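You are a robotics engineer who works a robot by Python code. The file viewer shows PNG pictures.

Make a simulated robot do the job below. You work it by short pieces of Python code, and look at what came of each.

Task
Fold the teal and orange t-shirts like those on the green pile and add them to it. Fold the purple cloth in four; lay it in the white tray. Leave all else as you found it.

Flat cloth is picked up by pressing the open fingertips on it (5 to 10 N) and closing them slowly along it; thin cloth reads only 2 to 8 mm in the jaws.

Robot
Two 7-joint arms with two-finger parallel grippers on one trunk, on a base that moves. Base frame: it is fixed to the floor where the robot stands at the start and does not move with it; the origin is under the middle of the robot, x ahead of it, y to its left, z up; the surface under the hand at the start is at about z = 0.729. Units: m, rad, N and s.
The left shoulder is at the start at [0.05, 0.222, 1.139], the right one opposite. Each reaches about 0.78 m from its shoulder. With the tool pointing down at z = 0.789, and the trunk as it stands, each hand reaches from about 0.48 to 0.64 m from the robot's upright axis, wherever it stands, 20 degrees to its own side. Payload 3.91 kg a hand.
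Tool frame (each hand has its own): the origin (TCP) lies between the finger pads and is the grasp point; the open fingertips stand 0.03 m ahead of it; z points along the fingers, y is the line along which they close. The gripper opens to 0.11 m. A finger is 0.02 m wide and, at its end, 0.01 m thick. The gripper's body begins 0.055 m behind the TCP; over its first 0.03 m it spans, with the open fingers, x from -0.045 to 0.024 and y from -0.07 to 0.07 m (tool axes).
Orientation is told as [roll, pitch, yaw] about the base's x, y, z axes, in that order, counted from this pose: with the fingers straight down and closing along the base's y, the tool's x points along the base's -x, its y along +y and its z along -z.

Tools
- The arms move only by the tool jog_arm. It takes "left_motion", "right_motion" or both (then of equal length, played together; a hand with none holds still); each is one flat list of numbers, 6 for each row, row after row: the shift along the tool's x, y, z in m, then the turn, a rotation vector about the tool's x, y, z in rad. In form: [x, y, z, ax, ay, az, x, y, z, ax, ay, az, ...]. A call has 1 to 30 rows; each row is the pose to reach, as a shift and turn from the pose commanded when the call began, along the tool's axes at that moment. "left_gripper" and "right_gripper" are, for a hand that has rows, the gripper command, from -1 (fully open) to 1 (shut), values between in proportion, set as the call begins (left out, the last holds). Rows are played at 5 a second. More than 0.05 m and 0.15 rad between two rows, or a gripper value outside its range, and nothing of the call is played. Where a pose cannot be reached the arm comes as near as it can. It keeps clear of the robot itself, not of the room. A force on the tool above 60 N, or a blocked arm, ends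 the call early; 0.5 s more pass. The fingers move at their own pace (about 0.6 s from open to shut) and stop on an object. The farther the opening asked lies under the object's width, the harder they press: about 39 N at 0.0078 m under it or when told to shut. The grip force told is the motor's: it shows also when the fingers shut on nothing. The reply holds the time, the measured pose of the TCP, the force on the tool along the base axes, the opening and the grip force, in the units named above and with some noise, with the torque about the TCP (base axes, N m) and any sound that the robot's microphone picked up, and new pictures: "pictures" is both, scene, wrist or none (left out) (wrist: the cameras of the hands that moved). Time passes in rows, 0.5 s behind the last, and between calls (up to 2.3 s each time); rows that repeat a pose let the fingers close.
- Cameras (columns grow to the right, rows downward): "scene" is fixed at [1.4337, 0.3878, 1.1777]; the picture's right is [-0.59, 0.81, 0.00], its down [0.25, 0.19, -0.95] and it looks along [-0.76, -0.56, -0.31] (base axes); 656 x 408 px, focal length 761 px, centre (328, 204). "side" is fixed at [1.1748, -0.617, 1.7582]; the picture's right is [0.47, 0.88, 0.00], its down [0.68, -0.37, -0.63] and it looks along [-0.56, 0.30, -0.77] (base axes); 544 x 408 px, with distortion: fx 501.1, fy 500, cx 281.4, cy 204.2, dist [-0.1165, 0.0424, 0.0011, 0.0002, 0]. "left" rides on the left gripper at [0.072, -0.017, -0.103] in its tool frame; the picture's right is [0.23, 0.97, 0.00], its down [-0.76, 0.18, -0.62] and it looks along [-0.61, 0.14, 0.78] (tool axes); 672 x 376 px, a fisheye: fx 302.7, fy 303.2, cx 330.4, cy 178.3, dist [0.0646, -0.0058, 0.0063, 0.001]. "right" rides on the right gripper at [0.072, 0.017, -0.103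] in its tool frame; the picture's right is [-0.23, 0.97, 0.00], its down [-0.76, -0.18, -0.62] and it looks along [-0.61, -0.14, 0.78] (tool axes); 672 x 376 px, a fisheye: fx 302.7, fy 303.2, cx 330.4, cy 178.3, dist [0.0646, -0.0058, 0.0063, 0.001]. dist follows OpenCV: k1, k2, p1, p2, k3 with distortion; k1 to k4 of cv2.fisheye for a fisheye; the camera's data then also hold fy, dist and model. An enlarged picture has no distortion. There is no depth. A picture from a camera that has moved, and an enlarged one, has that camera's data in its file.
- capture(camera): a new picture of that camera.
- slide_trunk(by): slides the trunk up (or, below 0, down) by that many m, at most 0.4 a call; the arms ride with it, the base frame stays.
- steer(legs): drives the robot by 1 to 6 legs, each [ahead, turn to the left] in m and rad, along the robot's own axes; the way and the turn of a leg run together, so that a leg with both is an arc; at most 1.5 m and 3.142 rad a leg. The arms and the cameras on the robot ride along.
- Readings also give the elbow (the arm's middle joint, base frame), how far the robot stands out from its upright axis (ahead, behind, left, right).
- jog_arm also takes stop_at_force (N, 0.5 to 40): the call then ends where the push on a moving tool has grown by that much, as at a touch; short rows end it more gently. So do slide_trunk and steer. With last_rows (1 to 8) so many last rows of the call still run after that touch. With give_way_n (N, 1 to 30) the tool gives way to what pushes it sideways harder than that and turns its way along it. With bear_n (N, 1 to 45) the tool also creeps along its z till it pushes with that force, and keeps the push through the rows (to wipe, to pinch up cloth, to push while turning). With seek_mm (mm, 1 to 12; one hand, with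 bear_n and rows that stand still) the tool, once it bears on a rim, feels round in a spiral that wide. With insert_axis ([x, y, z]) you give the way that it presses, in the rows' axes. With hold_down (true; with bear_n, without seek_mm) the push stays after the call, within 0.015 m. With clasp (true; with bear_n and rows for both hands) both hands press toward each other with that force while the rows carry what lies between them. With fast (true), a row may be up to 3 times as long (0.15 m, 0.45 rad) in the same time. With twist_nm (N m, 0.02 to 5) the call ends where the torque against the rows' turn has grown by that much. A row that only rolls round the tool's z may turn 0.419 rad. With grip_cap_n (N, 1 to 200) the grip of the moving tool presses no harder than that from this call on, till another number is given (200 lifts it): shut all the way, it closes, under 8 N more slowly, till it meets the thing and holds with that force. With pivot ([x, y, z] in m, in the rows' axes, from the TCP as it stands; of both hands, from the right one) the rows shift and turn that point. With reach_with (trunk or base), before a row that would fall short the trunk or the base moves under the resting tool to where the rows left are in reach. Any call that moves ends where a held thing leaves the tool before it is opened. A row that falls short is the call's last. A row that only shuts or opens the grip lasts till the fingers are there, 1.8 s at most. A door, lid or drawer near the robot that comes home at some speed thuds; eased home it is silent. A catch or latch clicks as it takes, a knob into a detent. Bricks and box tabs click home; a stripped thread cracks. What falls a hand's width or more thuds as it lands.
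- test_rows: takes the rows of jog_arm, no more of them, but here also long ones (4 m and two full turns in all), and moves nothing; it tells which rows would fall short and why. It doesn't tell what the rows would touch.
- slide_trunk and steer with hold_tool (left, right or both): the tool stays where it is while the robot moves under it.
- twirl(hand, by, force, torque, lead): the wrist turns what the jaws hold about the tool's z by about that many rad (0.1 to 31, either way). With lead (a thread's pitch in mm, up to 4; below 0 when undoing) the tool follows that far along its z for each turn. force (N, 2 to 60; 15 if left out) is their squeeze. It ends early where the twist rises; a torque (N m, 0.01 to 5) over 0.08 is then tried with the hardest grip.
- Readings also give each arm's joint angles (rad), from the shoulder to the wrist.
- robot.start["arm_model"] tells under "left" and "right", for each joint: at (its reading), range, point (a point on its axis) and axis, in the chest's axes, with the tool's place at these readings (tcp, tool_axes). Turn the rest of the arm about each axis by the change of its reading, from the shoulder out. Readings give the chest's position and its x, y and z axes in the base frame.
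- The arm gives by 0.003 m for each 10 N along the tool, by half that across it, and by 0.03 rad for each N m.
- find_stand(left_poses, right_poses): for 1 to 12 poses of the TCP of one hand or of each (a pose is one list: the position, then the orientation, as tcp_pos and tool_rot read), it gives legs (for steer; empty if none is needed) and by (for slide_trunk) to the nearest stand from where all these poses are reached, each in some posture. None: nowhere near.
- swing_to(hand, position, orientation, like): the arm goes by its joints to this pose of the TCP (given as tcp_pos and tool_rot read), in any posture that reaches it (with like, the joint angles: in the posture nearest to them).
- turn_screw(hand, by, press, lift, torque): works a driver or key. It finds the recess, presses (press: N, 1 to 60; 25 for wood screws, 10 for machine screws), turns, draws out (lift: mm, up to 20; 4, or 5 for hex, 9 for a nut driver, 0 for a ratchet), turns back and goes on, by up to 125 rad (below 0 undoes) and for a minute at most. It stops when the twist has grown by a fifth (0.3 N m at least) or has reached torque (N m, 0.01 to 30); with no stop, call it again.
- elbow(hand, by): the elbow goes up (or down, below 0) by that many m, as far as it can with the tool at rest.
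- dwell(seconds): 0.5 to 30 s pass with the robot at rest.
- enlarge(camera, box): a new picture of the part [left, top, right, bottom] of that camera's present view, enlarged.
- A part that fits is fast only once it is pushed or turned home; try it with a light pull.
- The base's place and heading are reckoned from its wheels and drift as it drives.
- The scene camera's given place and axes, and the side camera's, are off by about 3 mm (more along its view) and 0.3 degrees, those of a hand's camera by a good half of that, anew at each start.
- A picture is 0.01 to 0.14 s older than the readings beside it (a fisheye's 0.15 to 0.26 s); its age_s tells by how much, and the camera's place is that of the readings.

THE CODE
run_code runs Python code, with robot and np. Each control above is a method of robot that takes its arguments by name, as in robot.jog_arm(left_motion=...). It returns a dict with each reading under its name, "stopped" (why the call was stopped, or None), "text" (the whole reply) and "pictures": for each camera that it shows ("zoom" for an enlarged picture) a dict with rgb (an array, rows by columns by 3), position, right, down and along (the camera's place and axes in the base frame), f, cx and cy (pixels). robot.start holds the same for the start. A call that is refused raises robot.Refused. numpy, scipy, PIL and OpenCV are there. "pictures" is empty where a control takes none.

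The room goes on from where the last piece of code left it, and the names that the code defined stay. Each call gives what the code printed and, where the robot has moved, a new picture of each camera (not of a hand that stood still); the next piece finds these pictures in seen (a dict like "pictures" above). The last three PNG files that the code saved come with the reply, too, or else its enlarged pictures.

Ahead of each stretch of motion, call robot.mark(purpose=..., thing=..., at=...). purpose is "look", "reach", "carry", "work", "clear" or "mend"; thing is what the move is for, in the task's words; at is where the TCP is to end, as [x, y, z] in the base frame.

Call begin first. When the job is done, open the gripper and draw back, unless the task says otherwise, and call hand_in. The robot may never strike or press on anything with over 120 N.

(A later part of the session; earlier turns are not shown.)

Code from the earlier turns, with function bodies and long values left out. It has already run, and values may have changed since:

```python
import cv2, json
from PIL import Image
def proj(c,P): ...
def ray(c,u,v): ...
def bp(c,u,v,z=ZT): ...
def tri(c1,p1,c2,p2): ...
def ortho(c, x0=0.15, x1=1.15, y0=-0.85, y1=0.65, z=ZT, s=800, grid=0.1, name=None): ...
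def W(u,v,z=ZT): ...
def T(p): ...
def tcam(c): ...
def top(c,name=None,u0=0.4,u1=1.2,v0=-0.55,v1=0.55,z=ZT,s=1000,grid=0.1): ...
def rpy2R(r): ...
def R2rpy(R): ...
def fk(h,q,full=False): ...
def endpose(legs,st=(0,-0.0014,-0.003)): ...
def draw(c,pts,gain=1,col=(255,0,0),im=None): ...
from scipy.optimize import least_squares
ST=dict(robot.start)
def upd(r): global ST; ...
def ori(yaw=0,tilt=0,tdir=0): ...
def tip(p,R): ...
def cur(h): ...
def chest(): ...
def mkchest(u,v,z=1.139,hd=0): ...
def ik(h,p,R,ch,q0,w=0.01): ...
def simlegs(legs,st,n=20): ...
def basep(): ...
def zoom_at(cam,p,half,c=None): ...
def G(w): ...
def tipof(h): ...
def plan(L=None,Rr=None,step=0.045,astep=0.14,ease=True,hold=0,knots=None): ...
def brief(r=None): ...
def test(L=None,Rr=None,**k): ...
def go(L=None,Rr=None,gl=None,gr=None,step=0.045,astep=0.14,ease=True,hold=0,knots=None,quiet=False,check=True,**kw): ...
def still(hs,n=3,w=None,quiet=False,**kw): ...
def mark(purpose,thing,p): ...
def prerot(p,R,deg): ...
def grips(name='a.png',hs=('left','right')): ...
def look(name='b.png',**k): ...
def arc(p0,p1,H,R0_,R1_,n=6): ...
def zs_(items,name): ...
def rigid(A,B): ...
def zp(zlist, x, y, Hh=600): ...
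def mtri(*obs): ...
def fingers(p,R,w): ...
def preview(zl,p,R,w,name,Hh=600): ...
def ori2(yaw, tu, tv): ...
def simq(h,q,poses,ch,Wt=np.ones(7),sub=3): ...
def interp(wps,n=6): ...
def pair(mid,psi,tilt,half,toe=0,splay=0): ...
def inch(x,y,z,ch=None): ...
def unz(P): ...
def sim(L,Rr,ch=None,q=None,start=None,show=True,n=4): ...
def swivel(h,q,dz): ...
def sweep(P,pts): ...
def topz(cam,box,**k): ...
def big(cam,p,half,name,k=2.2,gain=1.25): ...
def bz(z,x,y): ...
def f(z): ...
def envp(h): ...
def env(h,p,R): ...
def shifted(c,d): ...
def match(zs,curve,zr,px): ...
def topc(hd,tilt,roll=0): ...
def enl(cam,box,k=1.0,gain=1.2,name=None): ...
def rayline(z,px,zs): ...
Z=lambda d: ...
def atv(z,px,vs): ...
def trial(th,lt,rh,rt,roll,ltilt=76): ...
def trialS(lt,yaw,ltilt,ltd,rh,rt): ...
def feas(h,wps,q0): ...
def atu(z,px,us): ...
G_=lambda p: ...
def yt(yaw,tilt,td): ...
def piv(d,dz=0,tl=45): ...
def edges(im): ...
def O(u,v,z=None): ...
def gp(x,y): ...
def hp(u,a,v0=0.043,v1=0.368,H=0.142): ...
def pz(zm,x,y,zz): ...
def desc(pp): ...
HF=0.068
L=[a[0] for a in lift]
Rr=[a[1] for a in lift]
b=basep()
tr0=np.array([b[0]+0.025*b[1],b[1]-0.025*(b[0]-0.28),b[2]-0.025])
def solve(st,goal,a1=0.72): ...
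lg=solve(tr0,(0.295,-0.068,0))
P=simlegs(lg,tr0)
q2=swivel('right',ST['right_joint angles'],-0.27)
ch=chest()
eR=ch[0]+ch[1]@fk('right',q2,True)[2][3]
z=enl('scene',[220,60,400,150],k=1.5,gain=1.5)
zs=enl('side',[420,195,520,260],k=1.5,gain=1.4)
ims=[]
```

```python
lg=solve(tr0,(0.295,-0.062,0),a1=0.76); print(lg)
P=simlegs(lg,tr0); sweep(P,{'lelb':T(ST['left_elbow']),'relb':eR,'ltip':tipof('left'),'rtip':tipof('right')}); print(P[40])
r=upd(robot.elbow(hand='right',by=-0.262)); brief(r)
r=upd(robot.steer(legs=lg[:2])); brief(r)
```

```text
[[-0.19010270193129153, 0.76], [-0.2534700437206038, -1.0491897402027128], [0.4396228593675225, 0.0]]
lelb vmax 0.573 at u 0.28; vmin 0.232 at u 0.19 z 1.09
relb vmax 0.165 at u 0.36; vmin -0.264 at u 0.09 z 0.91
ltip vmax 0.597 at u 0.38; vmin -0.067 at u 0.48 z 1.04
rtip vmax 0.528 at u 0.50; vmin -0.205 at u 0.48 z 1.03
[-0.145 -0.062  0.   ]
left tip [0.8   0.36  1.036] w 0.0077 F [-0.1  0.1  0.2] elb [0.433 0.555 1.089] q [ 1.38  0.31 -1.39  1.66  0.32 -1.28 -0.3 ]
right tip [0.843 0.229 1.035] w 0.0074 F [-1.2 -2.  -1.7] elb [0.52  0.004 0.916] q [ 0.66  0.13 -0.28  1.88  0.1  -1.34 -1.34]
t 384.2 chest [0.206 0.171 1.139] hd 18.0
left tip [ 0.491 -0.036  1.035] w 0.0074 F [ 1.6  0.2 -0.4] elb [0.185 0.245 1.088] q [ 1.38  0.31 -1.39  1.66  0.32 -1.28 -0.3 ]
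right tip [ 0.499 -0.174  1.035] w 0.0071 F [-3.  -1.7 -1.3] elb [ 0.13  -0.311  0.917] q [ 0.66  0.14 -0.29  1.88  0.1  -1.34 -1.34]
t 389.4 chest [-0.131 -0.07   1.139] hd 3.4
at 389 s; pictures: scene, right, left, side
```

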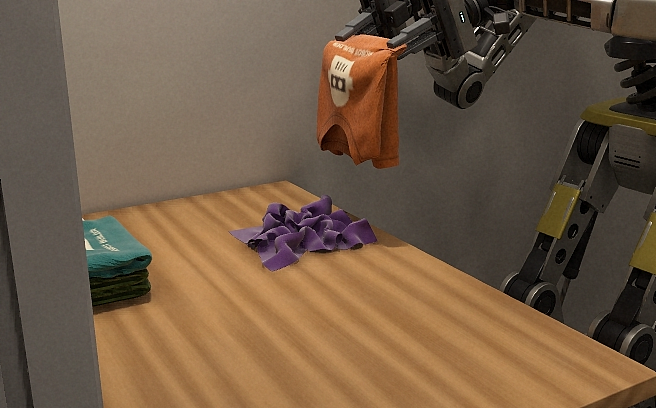

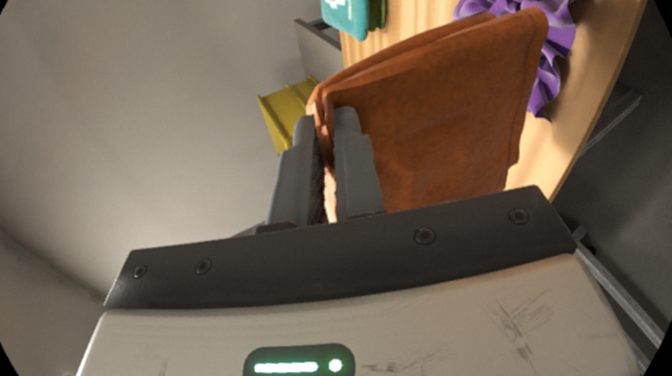

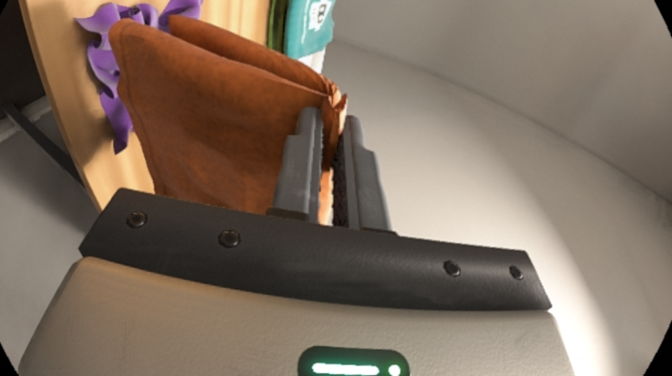

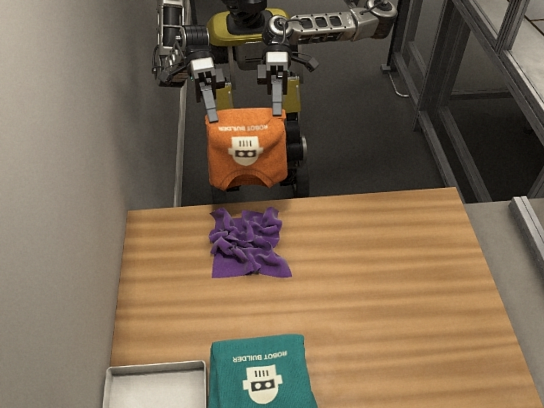

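```python
def overlay(zz,fns,hs=('left','right')):
    im=zz['im'].copy()
    for h in hs:
        p,R=cur(h); F=fingers(tipof(h),R,ST[h+'_width'])
        for col,fn in fns:
            for f_ in F:
                px=np.array([proj(zz,W(*fn(q))) for q in f_]).reshape(4,-1)[:,:2]; px=(px+0.5)*zz['k']-0.5
                cv2.polylines(im,[px.astype(np.int32)],True,col,1)
    return im
z=enl('scene',[320,10,430,75],k=1.5,gain=1.6)
zs=enl('side',[195,80,300,145],k=1.5,gain=1.4)
fns=[((0,255,0),lambda q:q)]
Image.fromarray(overlay(z,fns)).save('a.png');Image.fromarray(overlay(zs,fns)).save('b.png')
print(basep())
```

```text
(np.float64(-0.13236239736423863), np.float64(-0.07097750181565558), np.float64(0.05918974020271278))
at 390 s; pictures: a.png, b.png
```

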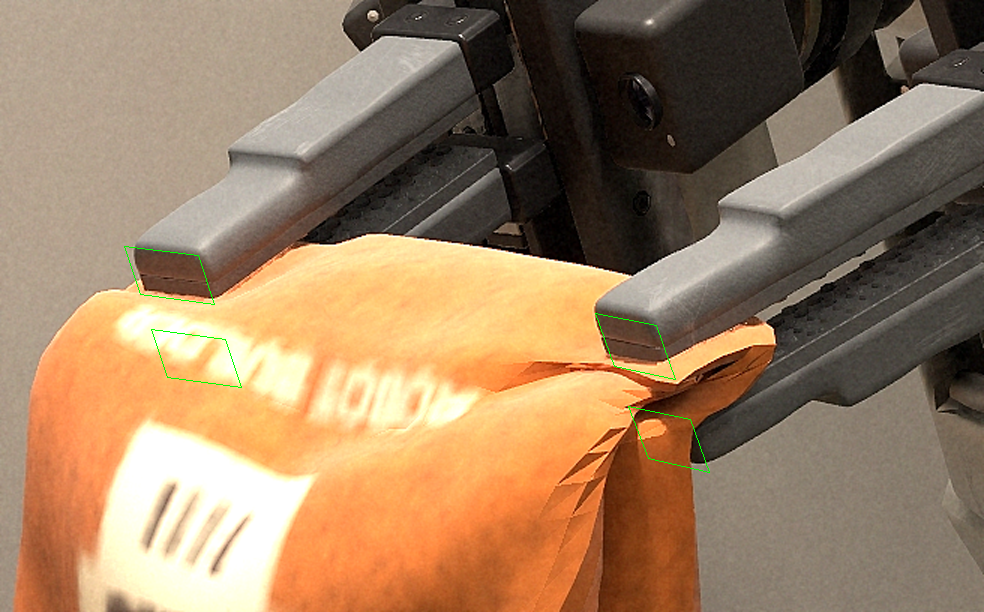

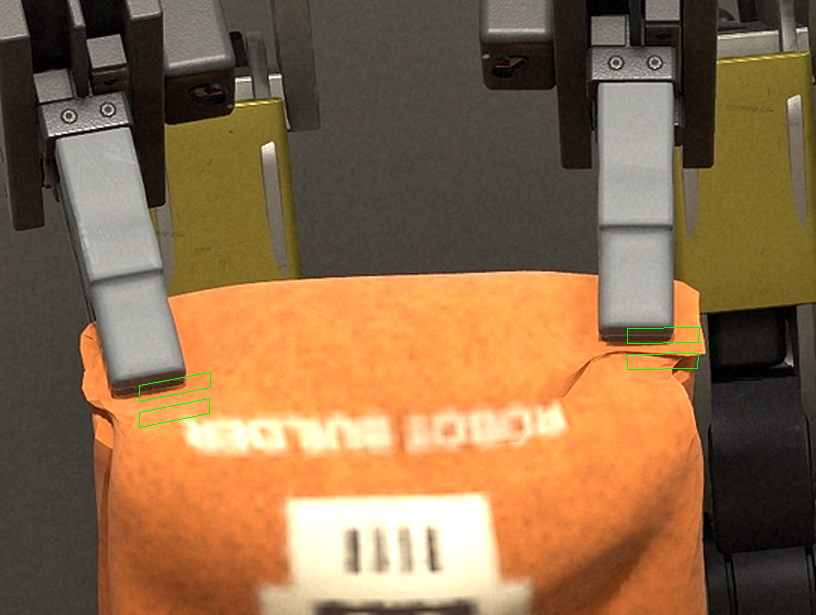

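```python
P=simlegs([[0.2,-0.06],[0.228,0.022]],(-0.134,-0.063,0.035)); print(P[-1])
sweep(P,{'relb':T(ST['right_elbow'])})
r=upd(robot.steer(legs=[[0.2,-0.06],[0.228,0.022]])); brief(r); print(basep())
```

```text
[ 0.294 -0.065 -0.003]
relb vmax -0.311 at u 0.12; vmin -0.325 at u 0.33 z 0.92
left tip [ 0.913 -0.044  1.036] w 0.0074 F [ 0.4 -0.  -0.6] elb [0.616 0.247 1.088] q [ 1.38  0.31 -1.39  1.66  0.32 -1.28 -0.3 ]
right tip [ 0.917 -0.182  1.035] w 0.0071 F [-1.9 -1.3 -0.4] elb [ 0.543 -0.308  0.917] q [ 0.66  0.14 -0.29  1.88  0.1  -1.34 -1.34]
t 393.5 chest [ 0.29  -0.058  1.139] hd 1.7
(np.float64(0.29320742825840984), np.float64(-0.06010535761551915), np.float64(0.03018974020271281))
at 394 s; pictures: scene, right, left, side
```

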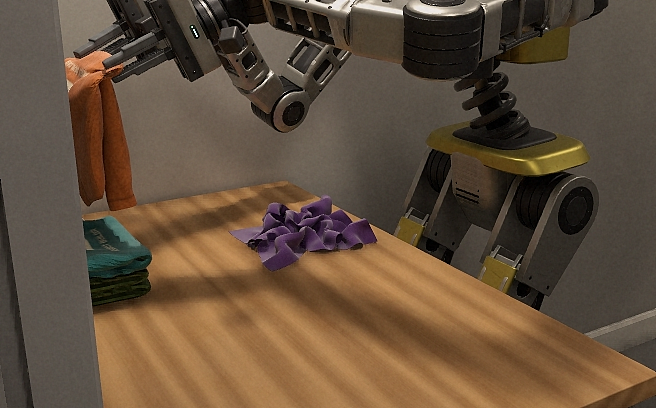

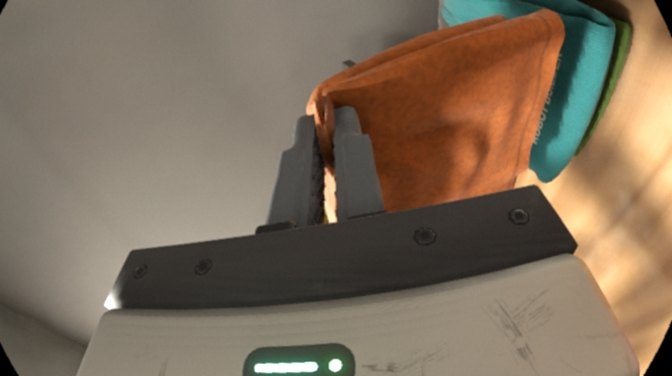

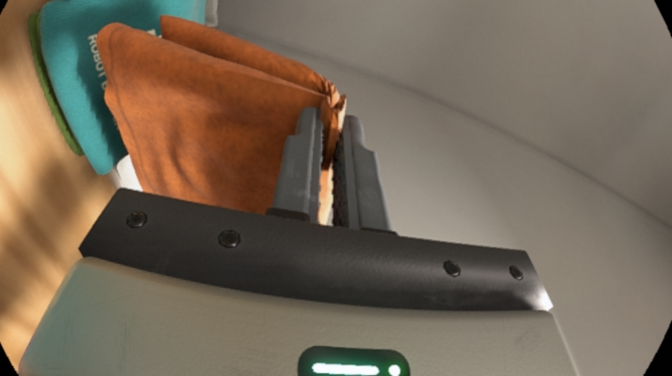

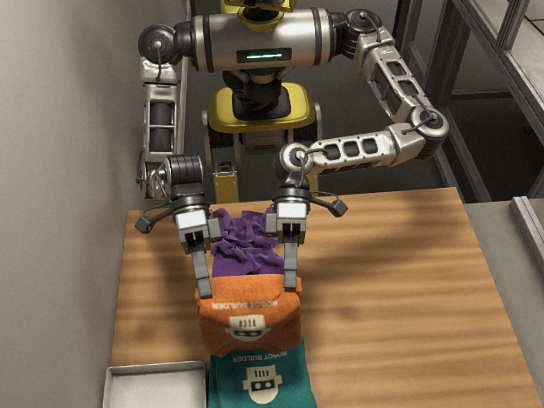

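```python
z=enl('scene',[50,30,200,130],k=1.5,gain=1.6)
zs=enl('side',[180,260,330,408],k=1.7,gain=1.4)
fns=[((0,255,0),lambda q:q),((255,0,0),lambda q:np.array(q)+[0,-0.015,0])]
Image.fromarray(overlay(z,fns)).save('a.png');Image.fromarray(overlay(zs,fns)).save('b.png')
z3=enl('scene',[60,160,260,320],k=1.7,gain=1.8,name='c.png')
```

```text
at 396 s; pictures: a.png, b.png, c.png
```

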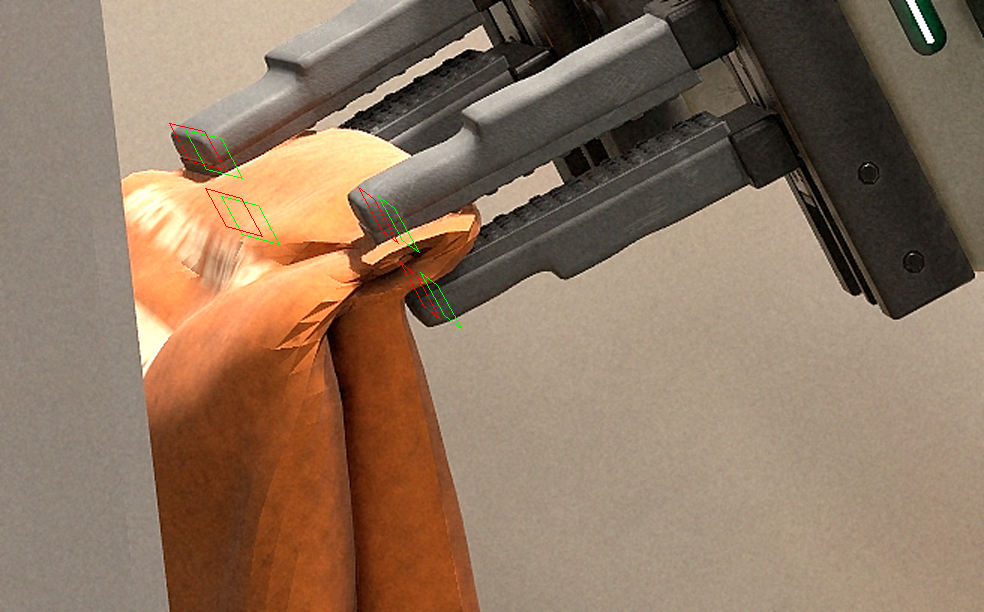

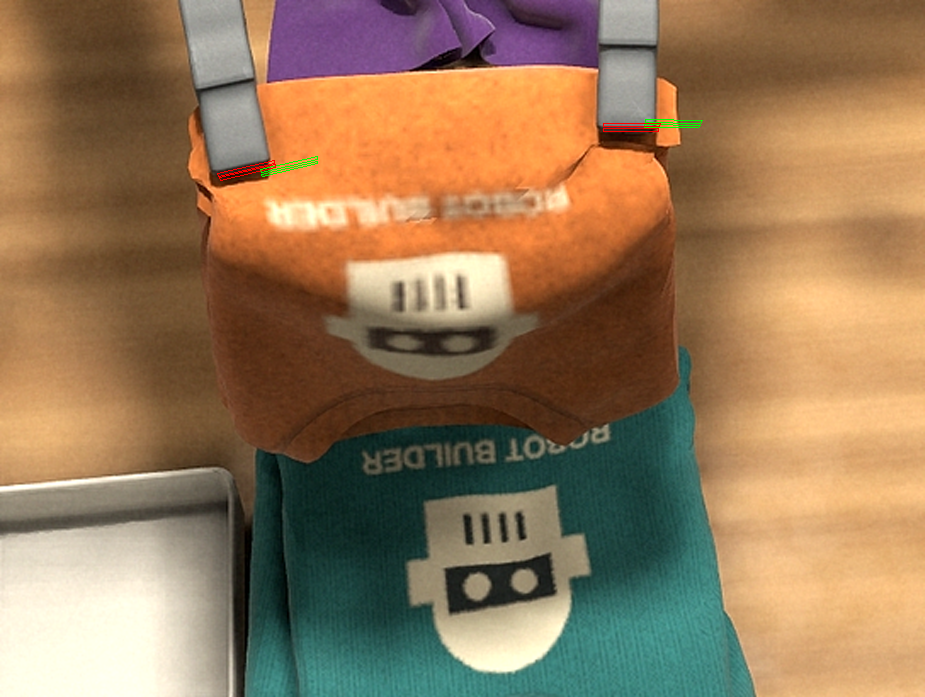

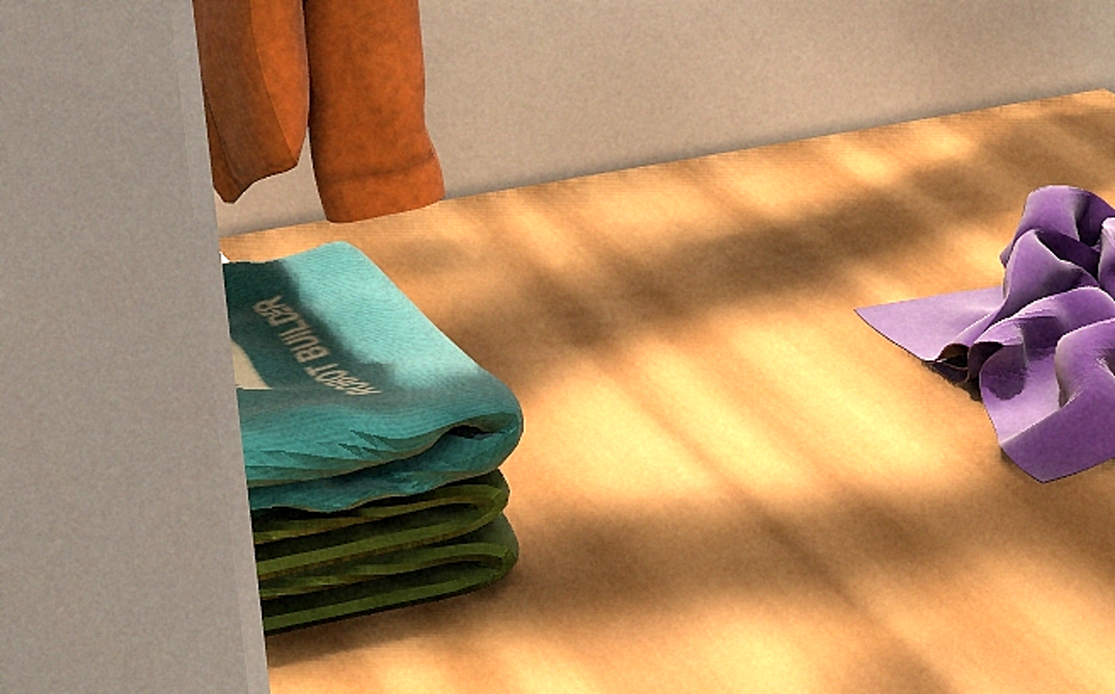

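```python
print('text R1',mtri(bz(z3,372,390),bz(zs,605,434)))
print('text R2',mtri(bz(z3,265,303),bz(zs,366,462)))
print('collar tip L',mtri(bz(z3,232,202),bz(zs,568,445)))
print(atv(z3,(335,222),[-0.03,-0.04,-0.05]));print(atv(z3,(443,198),[-0.05,-0.12,-0.2]))
print('teal fold L',atv(z3,(522,425),[-0.03,-0.04]))
cl=robot.capture(camera='left')['pictures']['left'];cr=robot.capture(camera='right')['pictures']['right']
for c,p in ((cl,(112,32)),(cr,(555,18))):
    d=ray(c,*p); print([T(c['position']+s*d).round(3) for s in (0.24,0.26,0.28,0.3)])
```

```text
text R1 (array([ 0.924, -0.068,  0.792]), [0.0016, 0.0016])
text R2 (array([ 0.928, -0.173,  0.79 ]), [0.0009, 0.0009])
collar tip L (array([ 0.955, -0.087,  0.855]), [0.0002, 0.0002])
[[0.939, -0.03, 0.862], [0.936, -0.04, 0.859], [0.934, -0.05, 0.855]]
[[0.9, -0.05, 0.857], [0.88, -0.12, 0.834], [0.858, -0.2, 0.807]]
teal fold L [[0.887, -0.03, 0.786], [0.884, -0.04, 0.782]]
[array([ 0.902, -0.026,  0.873]), array([ 0.911, -0.032,  0.857]), array([ 0.92 , -0.038,  0.84 ]), array([ 0.929, -0.043,  0.823])]
[array([ 0.906, -0.209,  0.869]), array([ 0.915, -0.204,  0.852]), array([ 0.924, -0.199,  0.835]), array([ 0.932, -0.193,  0.817])]
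at 396 s; pictures: none, as the robot has not moved
```

```python
def lp(u,z,t): return pair((u,-0.105+0.022*(u-0.92),z),2,t,HF+0.001,toe=8+2*(t-65)/17)
pth=[(1.0,1.035,74),(1.078,1.008,82),(1.088,0.977,82),(1.035,0.935,77),(0.99,0.895,72),(0.95,0.857,68),(0.924,0.829,66),(0.908,0.815,65)]
PP=[lp(*a) for a in pth]; L=[a[0] for a in PP]; Rr=[a[1] for a in PP]
test(L,Rr,step=0.03); sim(L,Rr)
for h,w in (('left',L),('right',Rr)):
    for p,R in (w[2],w[-1]):
        E=env(h,p,R); print(h,E.min(0).round(3),E.max(0).round(3))
```

```text
{'left': 16, 'right': 16} every row is in reach
left elbow v 0.130..0.244 zmin 0.971 err 0.0000 0.000 end q [ 0.95  0.26 -1.48  1.39 -0.17 -1.   -0.07] elb [0.57  0.231 0.971]
right elbow v -0.306..-0.279 zmin 0.857 err 0.0001 0.000 end q [ 0.26  0.08 -0.27  1.59 -0.05 -0.7  -1.36] elb [ 0.443 -0.293  0.857]
left [ 0.913 -0.067  0.92 ] [1.015 0.095 1.069]
left [ 0.727 -0.076  0.787] [0.861 0.086 0.946]
right [ 0.917 -0.308  0.92 ] [ 1.023 -0.142  1.069]
right [ 0.731 -0.307  0.787] [ 0.868 -0.138  0.946]
at 396 s; pictures: scene, side
```

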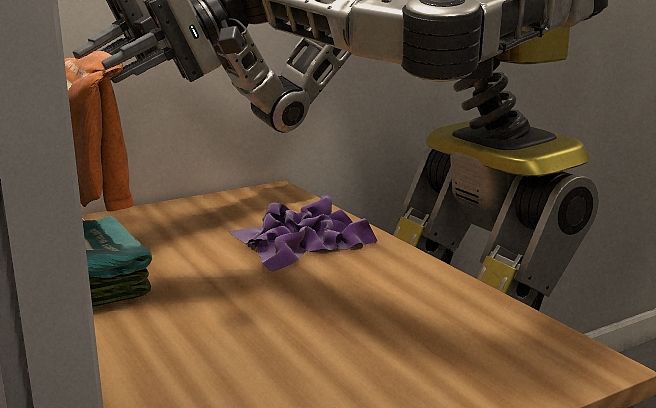

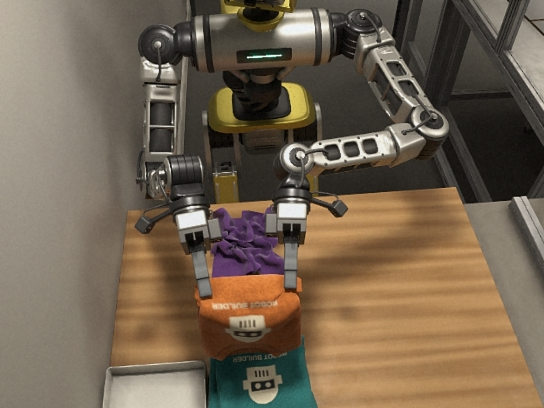

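```python
mark('carry','orange t-shirt',(0.908,-0.105,0.815))
r=go(L[:3],Rr[:3],step=0.03)
zL=enl('left',[40,0,400,240],k=1.3,gain=1.2); zR=enl('right',[280,0,640,240],k=1.3,gain=1.2)
Image.fromarray(np.hstack([zL['im'],zR['im']])).save('a.png'); print(zL['im'].shape)
```

```text
left tip [ 1.086 -0.033  0.977] w 0.0074 F [-0.1  1.2  0.1] elb [0.618 0.129 1.056] q [ 1.27 -0.09 -1.33  0.5  -0.34 -0.4   0.03]
right tip [ 1.091 -0.17   0.977] w 0.0071 F [-1.7 -1.9 -0.8] elb [ 0.598 -0.282  0.978] q [ 0.94  0.06 -0.35  0.85  0.17 -0.31 -1.42]
t 399.1 chest [ 0.291 -0.058  1.139] hd 1.5
  >> ["left joints allow a turn about the tool's z of: [3.84, -3.665]", "right joints allow a turn about the tool's z of: [2.269, -4.189]"]
(874, 874, 3)
at 399 s; pictures: scene, right, left, side, a.png
```

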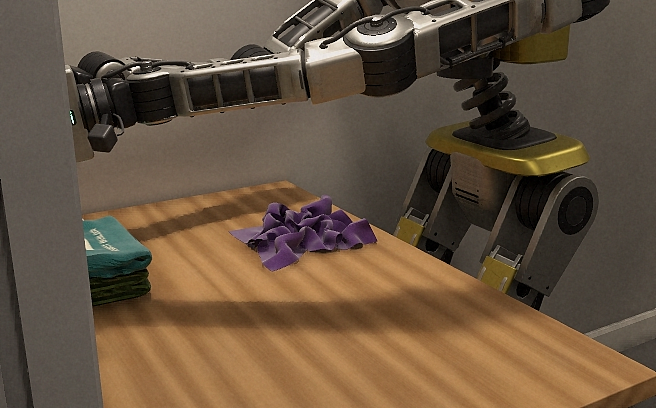

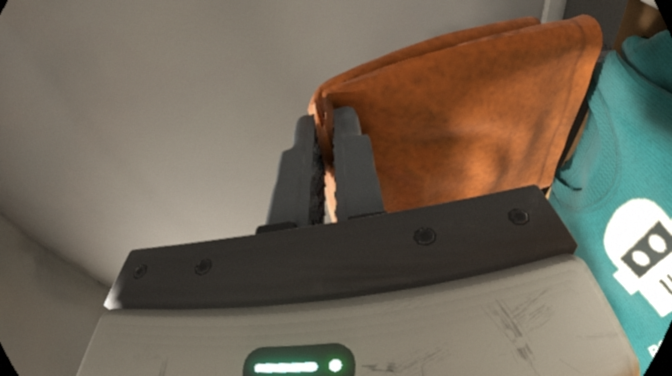

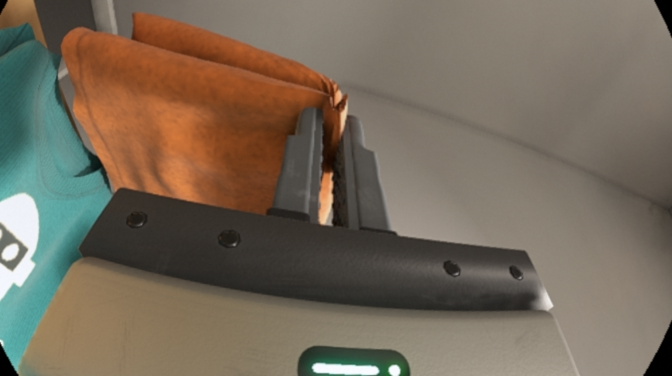

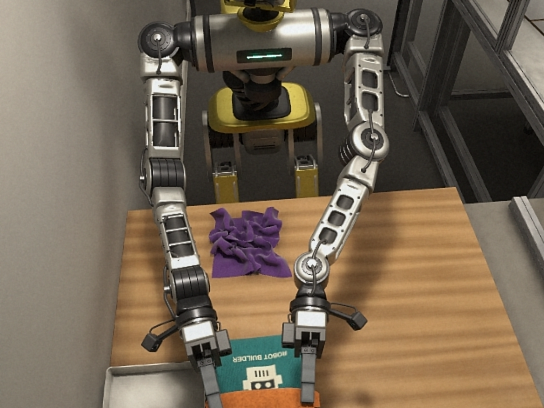

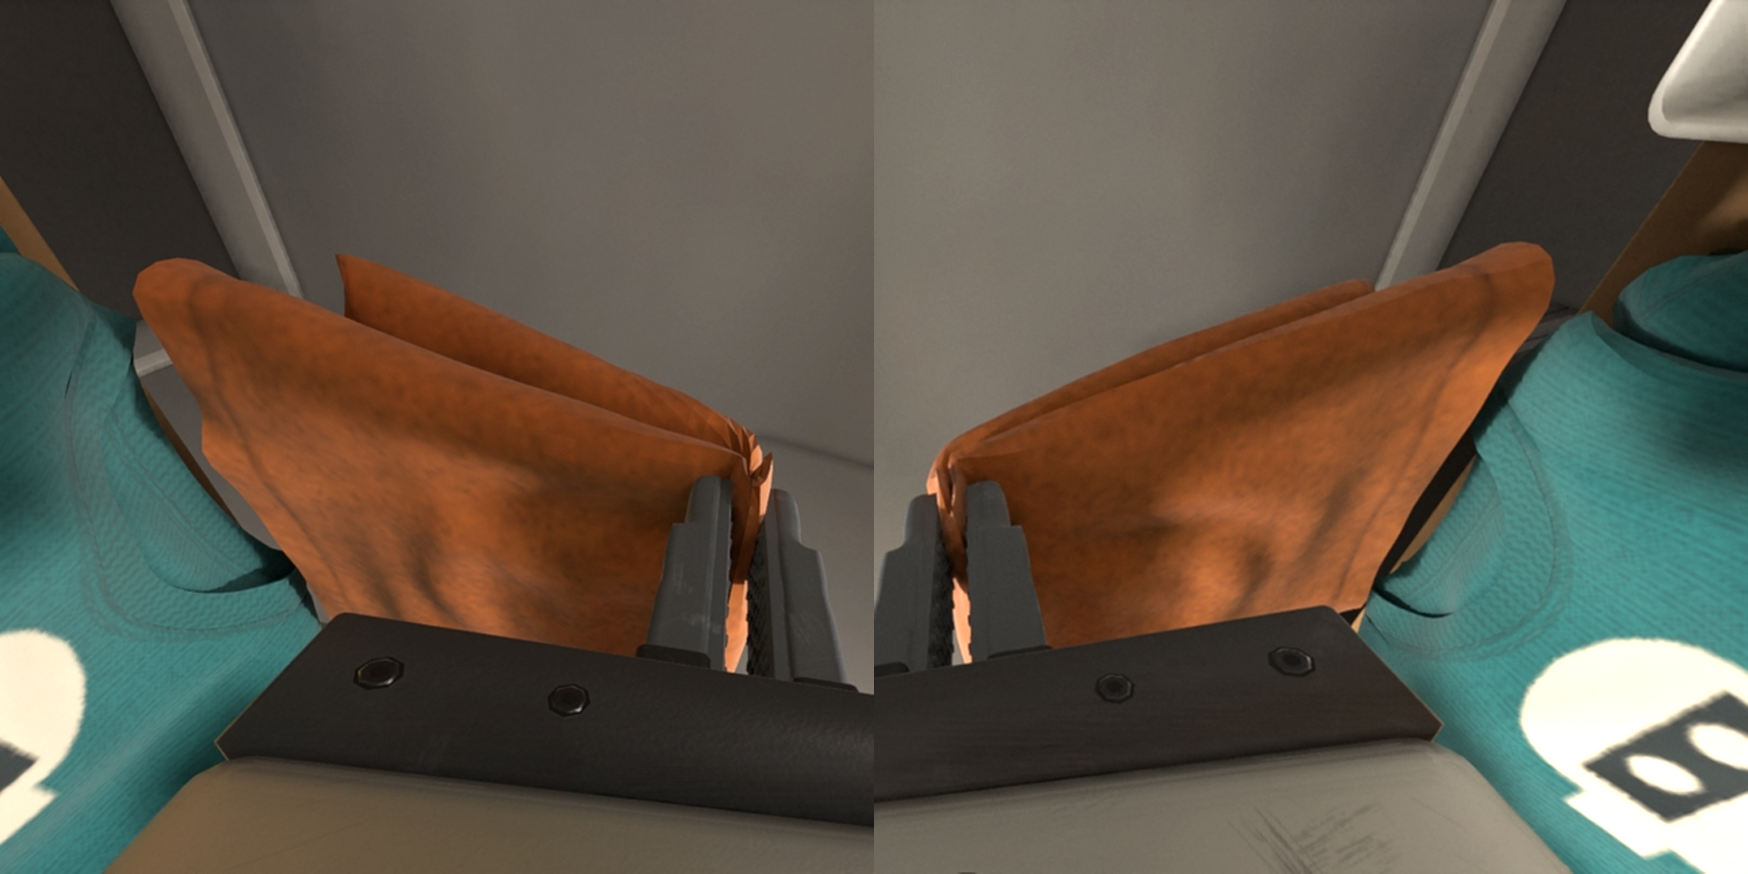

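```python
print(atv(zL,(138,290),[-0.01,-0.02,-0.03])); print(atv(zR,(677,268),[-0.18,-0.19,-0.20]))
print(atv(zL,(204,432),[-0.06,-0.07,-0.08]))
print('teal collar V',mtri(bz(zL,110,628),bz(zR,590,655)))
print('teal collar tipR',mtri(bz(zL,318,605),bz(zR,715,315)))
print('head top',mtri(bz(zL,75,650),bz(zR,690,655)))
```

```text
[[1.075, -0.01, 0.823], [1.091, -0.02, 0.8], [1.108, -0.03, 0.777]]
[[1.118, -0.18, 0.773], [1.101, -0.19, 0.796], [1.085, -0.2, 0.82]]
[[1.085, -0.06, 0.802], [1.095, -0.07, 0.787], [1.106, -0.08, 0.772]]
teal collar V (array([ 1.032, -0.089,  0.814]), [0.0054, 0.0054])
teal collar tipR (array([ 1.1  , -0.174,  0.779]), [0.0034, 0.0034])
head top (array([ 1.024, -0.1  ,  0.8  ]), [0.0015, 0.0015])
at 399 s; pictures: none, as the robot has not moved
```

```python
pth=[(1.078,0.962,81),(1.035,0.929,77),(0.99,0.892,72),(0.95,0.856,68),(0.924,0.829,66),(0.909,0.816,65)]
PP=[lp(*a) for a in pth]; L=[a[0] for a in PP]; Rr=[a[1] for a in PP]
r=go(L,Rr,step=0.025)
zs=enl('side',[180,260,330,408],k=1.7,gain=1.4,name='b.png')
z3=enl('scene',[60,160,260,320],k=1.7,gain=1.8,name='c.png')
```

```text
left tip [ 0.907 -0.035  0.816] w 0.0074 F [ 1.   0.5 -0.1] elb [0.571 0.232 0.971] q [ 0.95  0.26 -1.48  1.39 -0.18 -0.99 -0.06]
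right tip [ 0.912 -0.175  0.816] w 0.0071 F [-2.7 -1.  -1. ] elb [ 0.444 -0.294  0.857] q [ 0.26  0.08 -0.27  1.58 -0.05 -0.69 -1.37]
t 402.5 chest [ 0.29  -0.058  1.139] hd 1.5
  >> ["left joints allow a turn about the tool's z of: [3.84, -2.793]", "right joints allow a turn about the tool's z of: [0.349, -3.84]"]
at 402 s; pictures: scene, right, left, side, b.png, c.png
```

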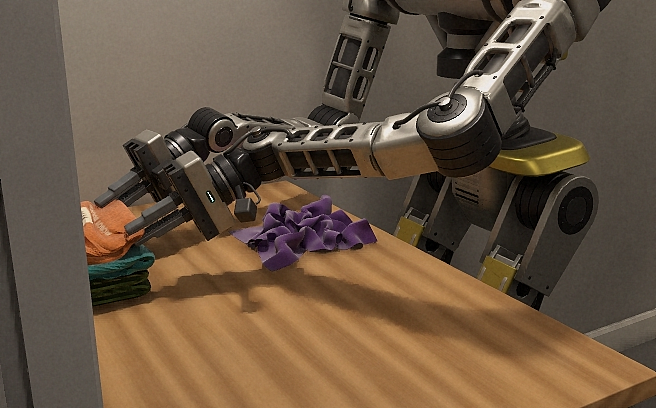

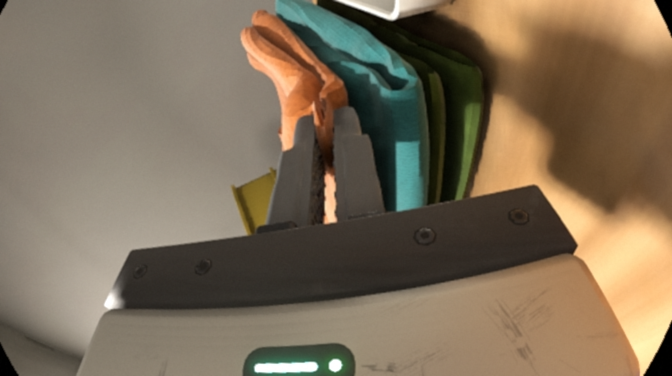

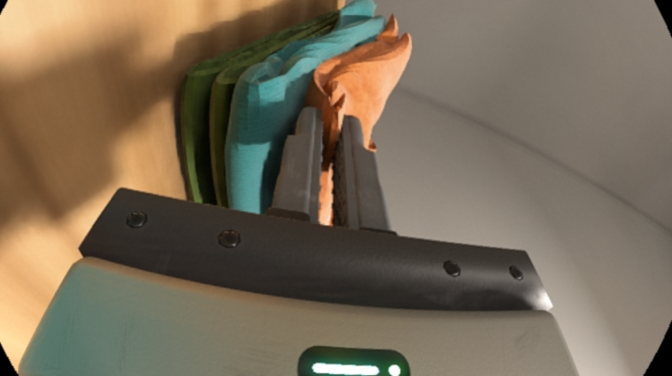

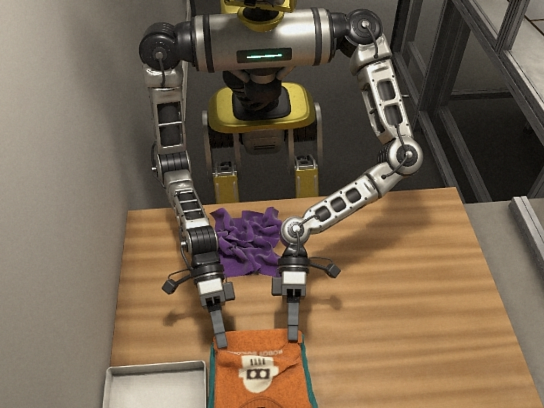

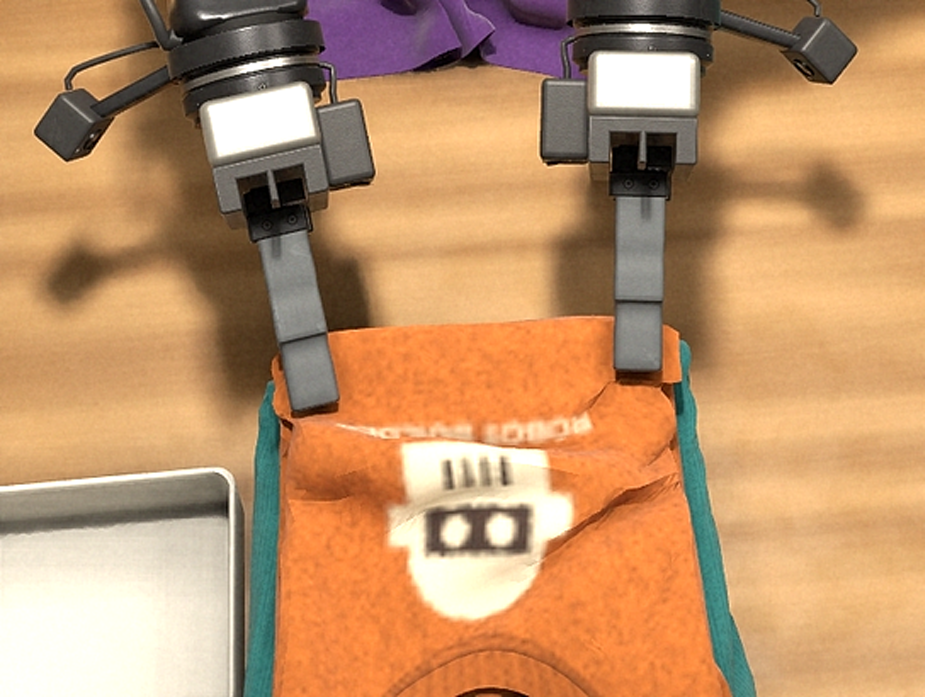

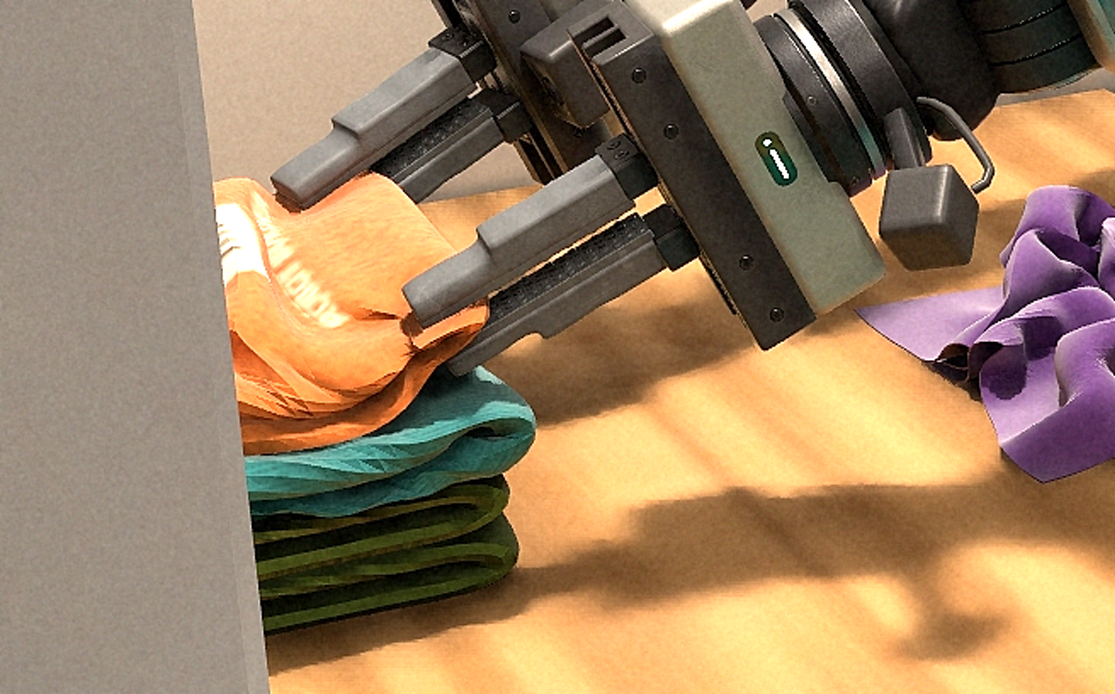

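```python
a=lp(0.895,0.818,65)
r=go([a[0]],[a[1]],step=0.008,ease=False)
zs=enl('side',[180,260,330,408],k=1.7,gain=1.2,name='b.png')
z3=enl('scene',[60,160,260,320],k=1.7,gain=1.5,name='c.png')
```

```text
left tip [ 0.892 -0.037  0.818] w 0.0074 F [ 1.4  0.3 -1.2] elb [0.567 0.237 0.968] q [ 0.94  0.28 -1.48  1.46 -0.18 -1.04 -0.07]
right tip [ 0.897 -0.175  0.818] w 0.0071 F [-2.4 -0.8 -1. ] elb [ 0.431 -0.295  0.854] q [ 0.22  0.08 -0.27  1.65 -0.05 -0.72 -1.36]
t 403.3 chest [ 0.291 -0.058  1.139] hd 1.5
  >> ["left joints allow a turn about the tool's z of: [3.84, -2.793]", "right joints allow a turn about the tool's z of: [0.349, -3.84]"]
at 403 s; pictures: scene, right, left, side, b.png, c.png
```

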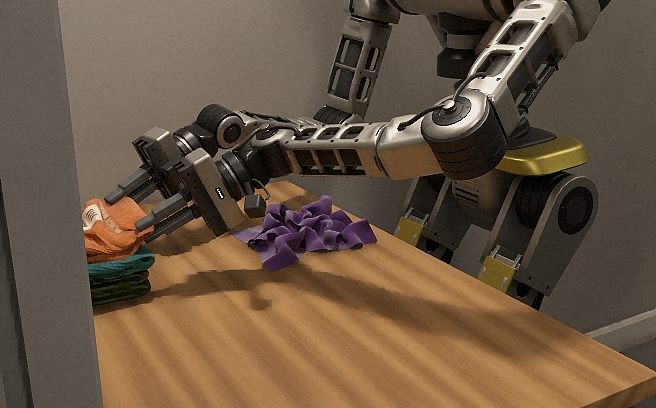

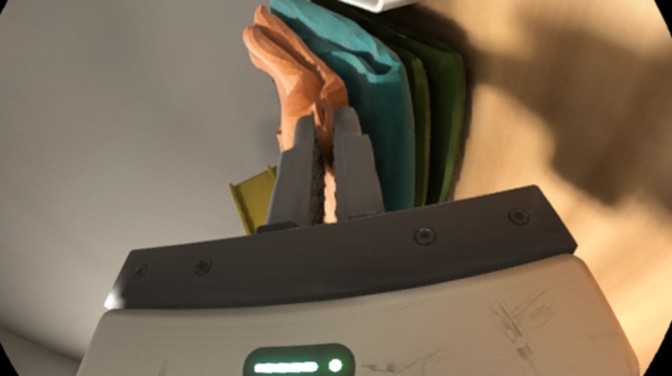

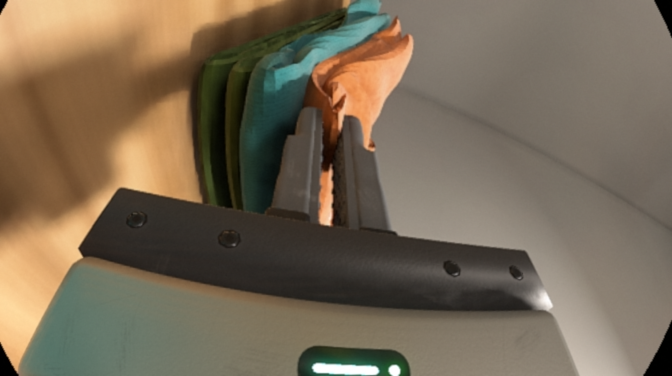

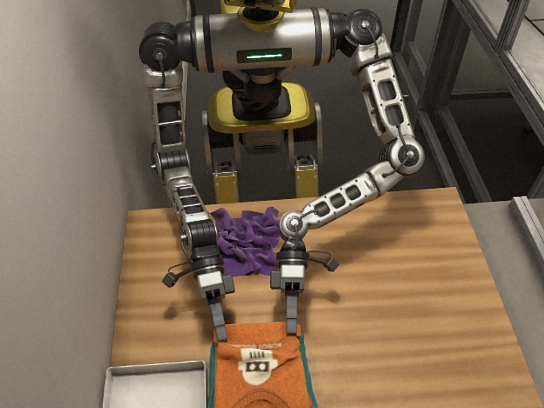

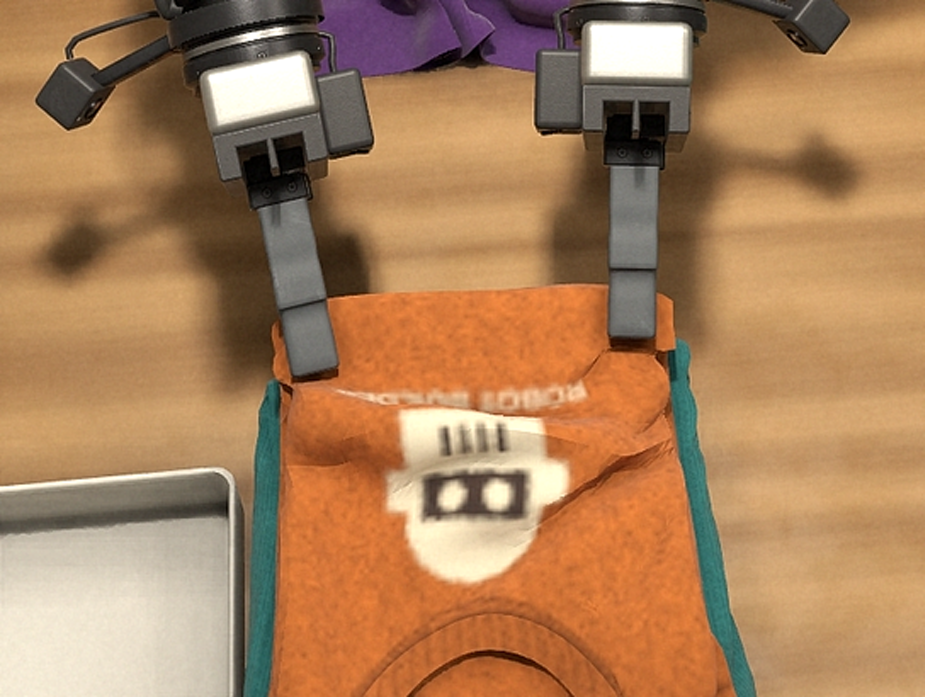

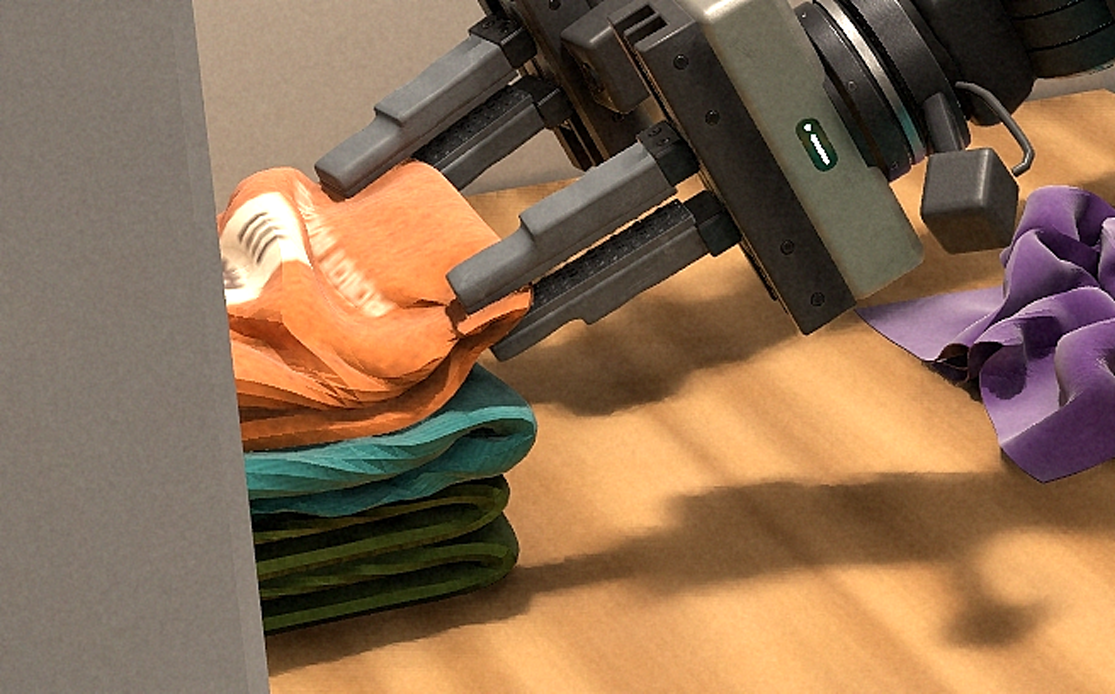

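```python
mark('clear','orange t-shirt',(0.84,-0.105,0.84))
PP=[lp(0.894,0.817,65),lp(0.885,0.815,65),lp(0.862,0.814,65),lp(0.84,0.835,62)]
r=go([a[0] for a in PP],[a[1] for a in PP],gl=0.024,gr=0.024,step=0.014)
zs=enl('side',[180,260,330,408],k=1.7,gain=1.2,name='b.png')
z3=enl('scene',[60,160,260,320],k=1.7,gain=1.5,name='c.png')
```

```text
left tip [ 0.837 -0.038  0.836] w 0.0242 F [ 0.1  1.1 -1.8] elb [0.559 0.257 0.967] q [ 0.92  0.35 -1.49  1.72 -0.13 -1.24 -0.11]
right tip [ 0.843 -0.175  0.835] w 0.0239 F [-3.4 -0.9 -1.7] elb [ 0.394 -0.3    0.845] q [ 0.09  0.1  -0.28  1.91 -0.08 -0.91 -1.35]
t 405.2 chest [ 0.29  -0.058  1.139] hd 1.5
  >> ["left joints allow a turn about the tool's z of: [3.84, -2.793]", "right joints allow a turn about the tool's z of: [0.175, -3.84]"]
at 405 s; pictures: scene, right, left, side, b.png, c.png
```

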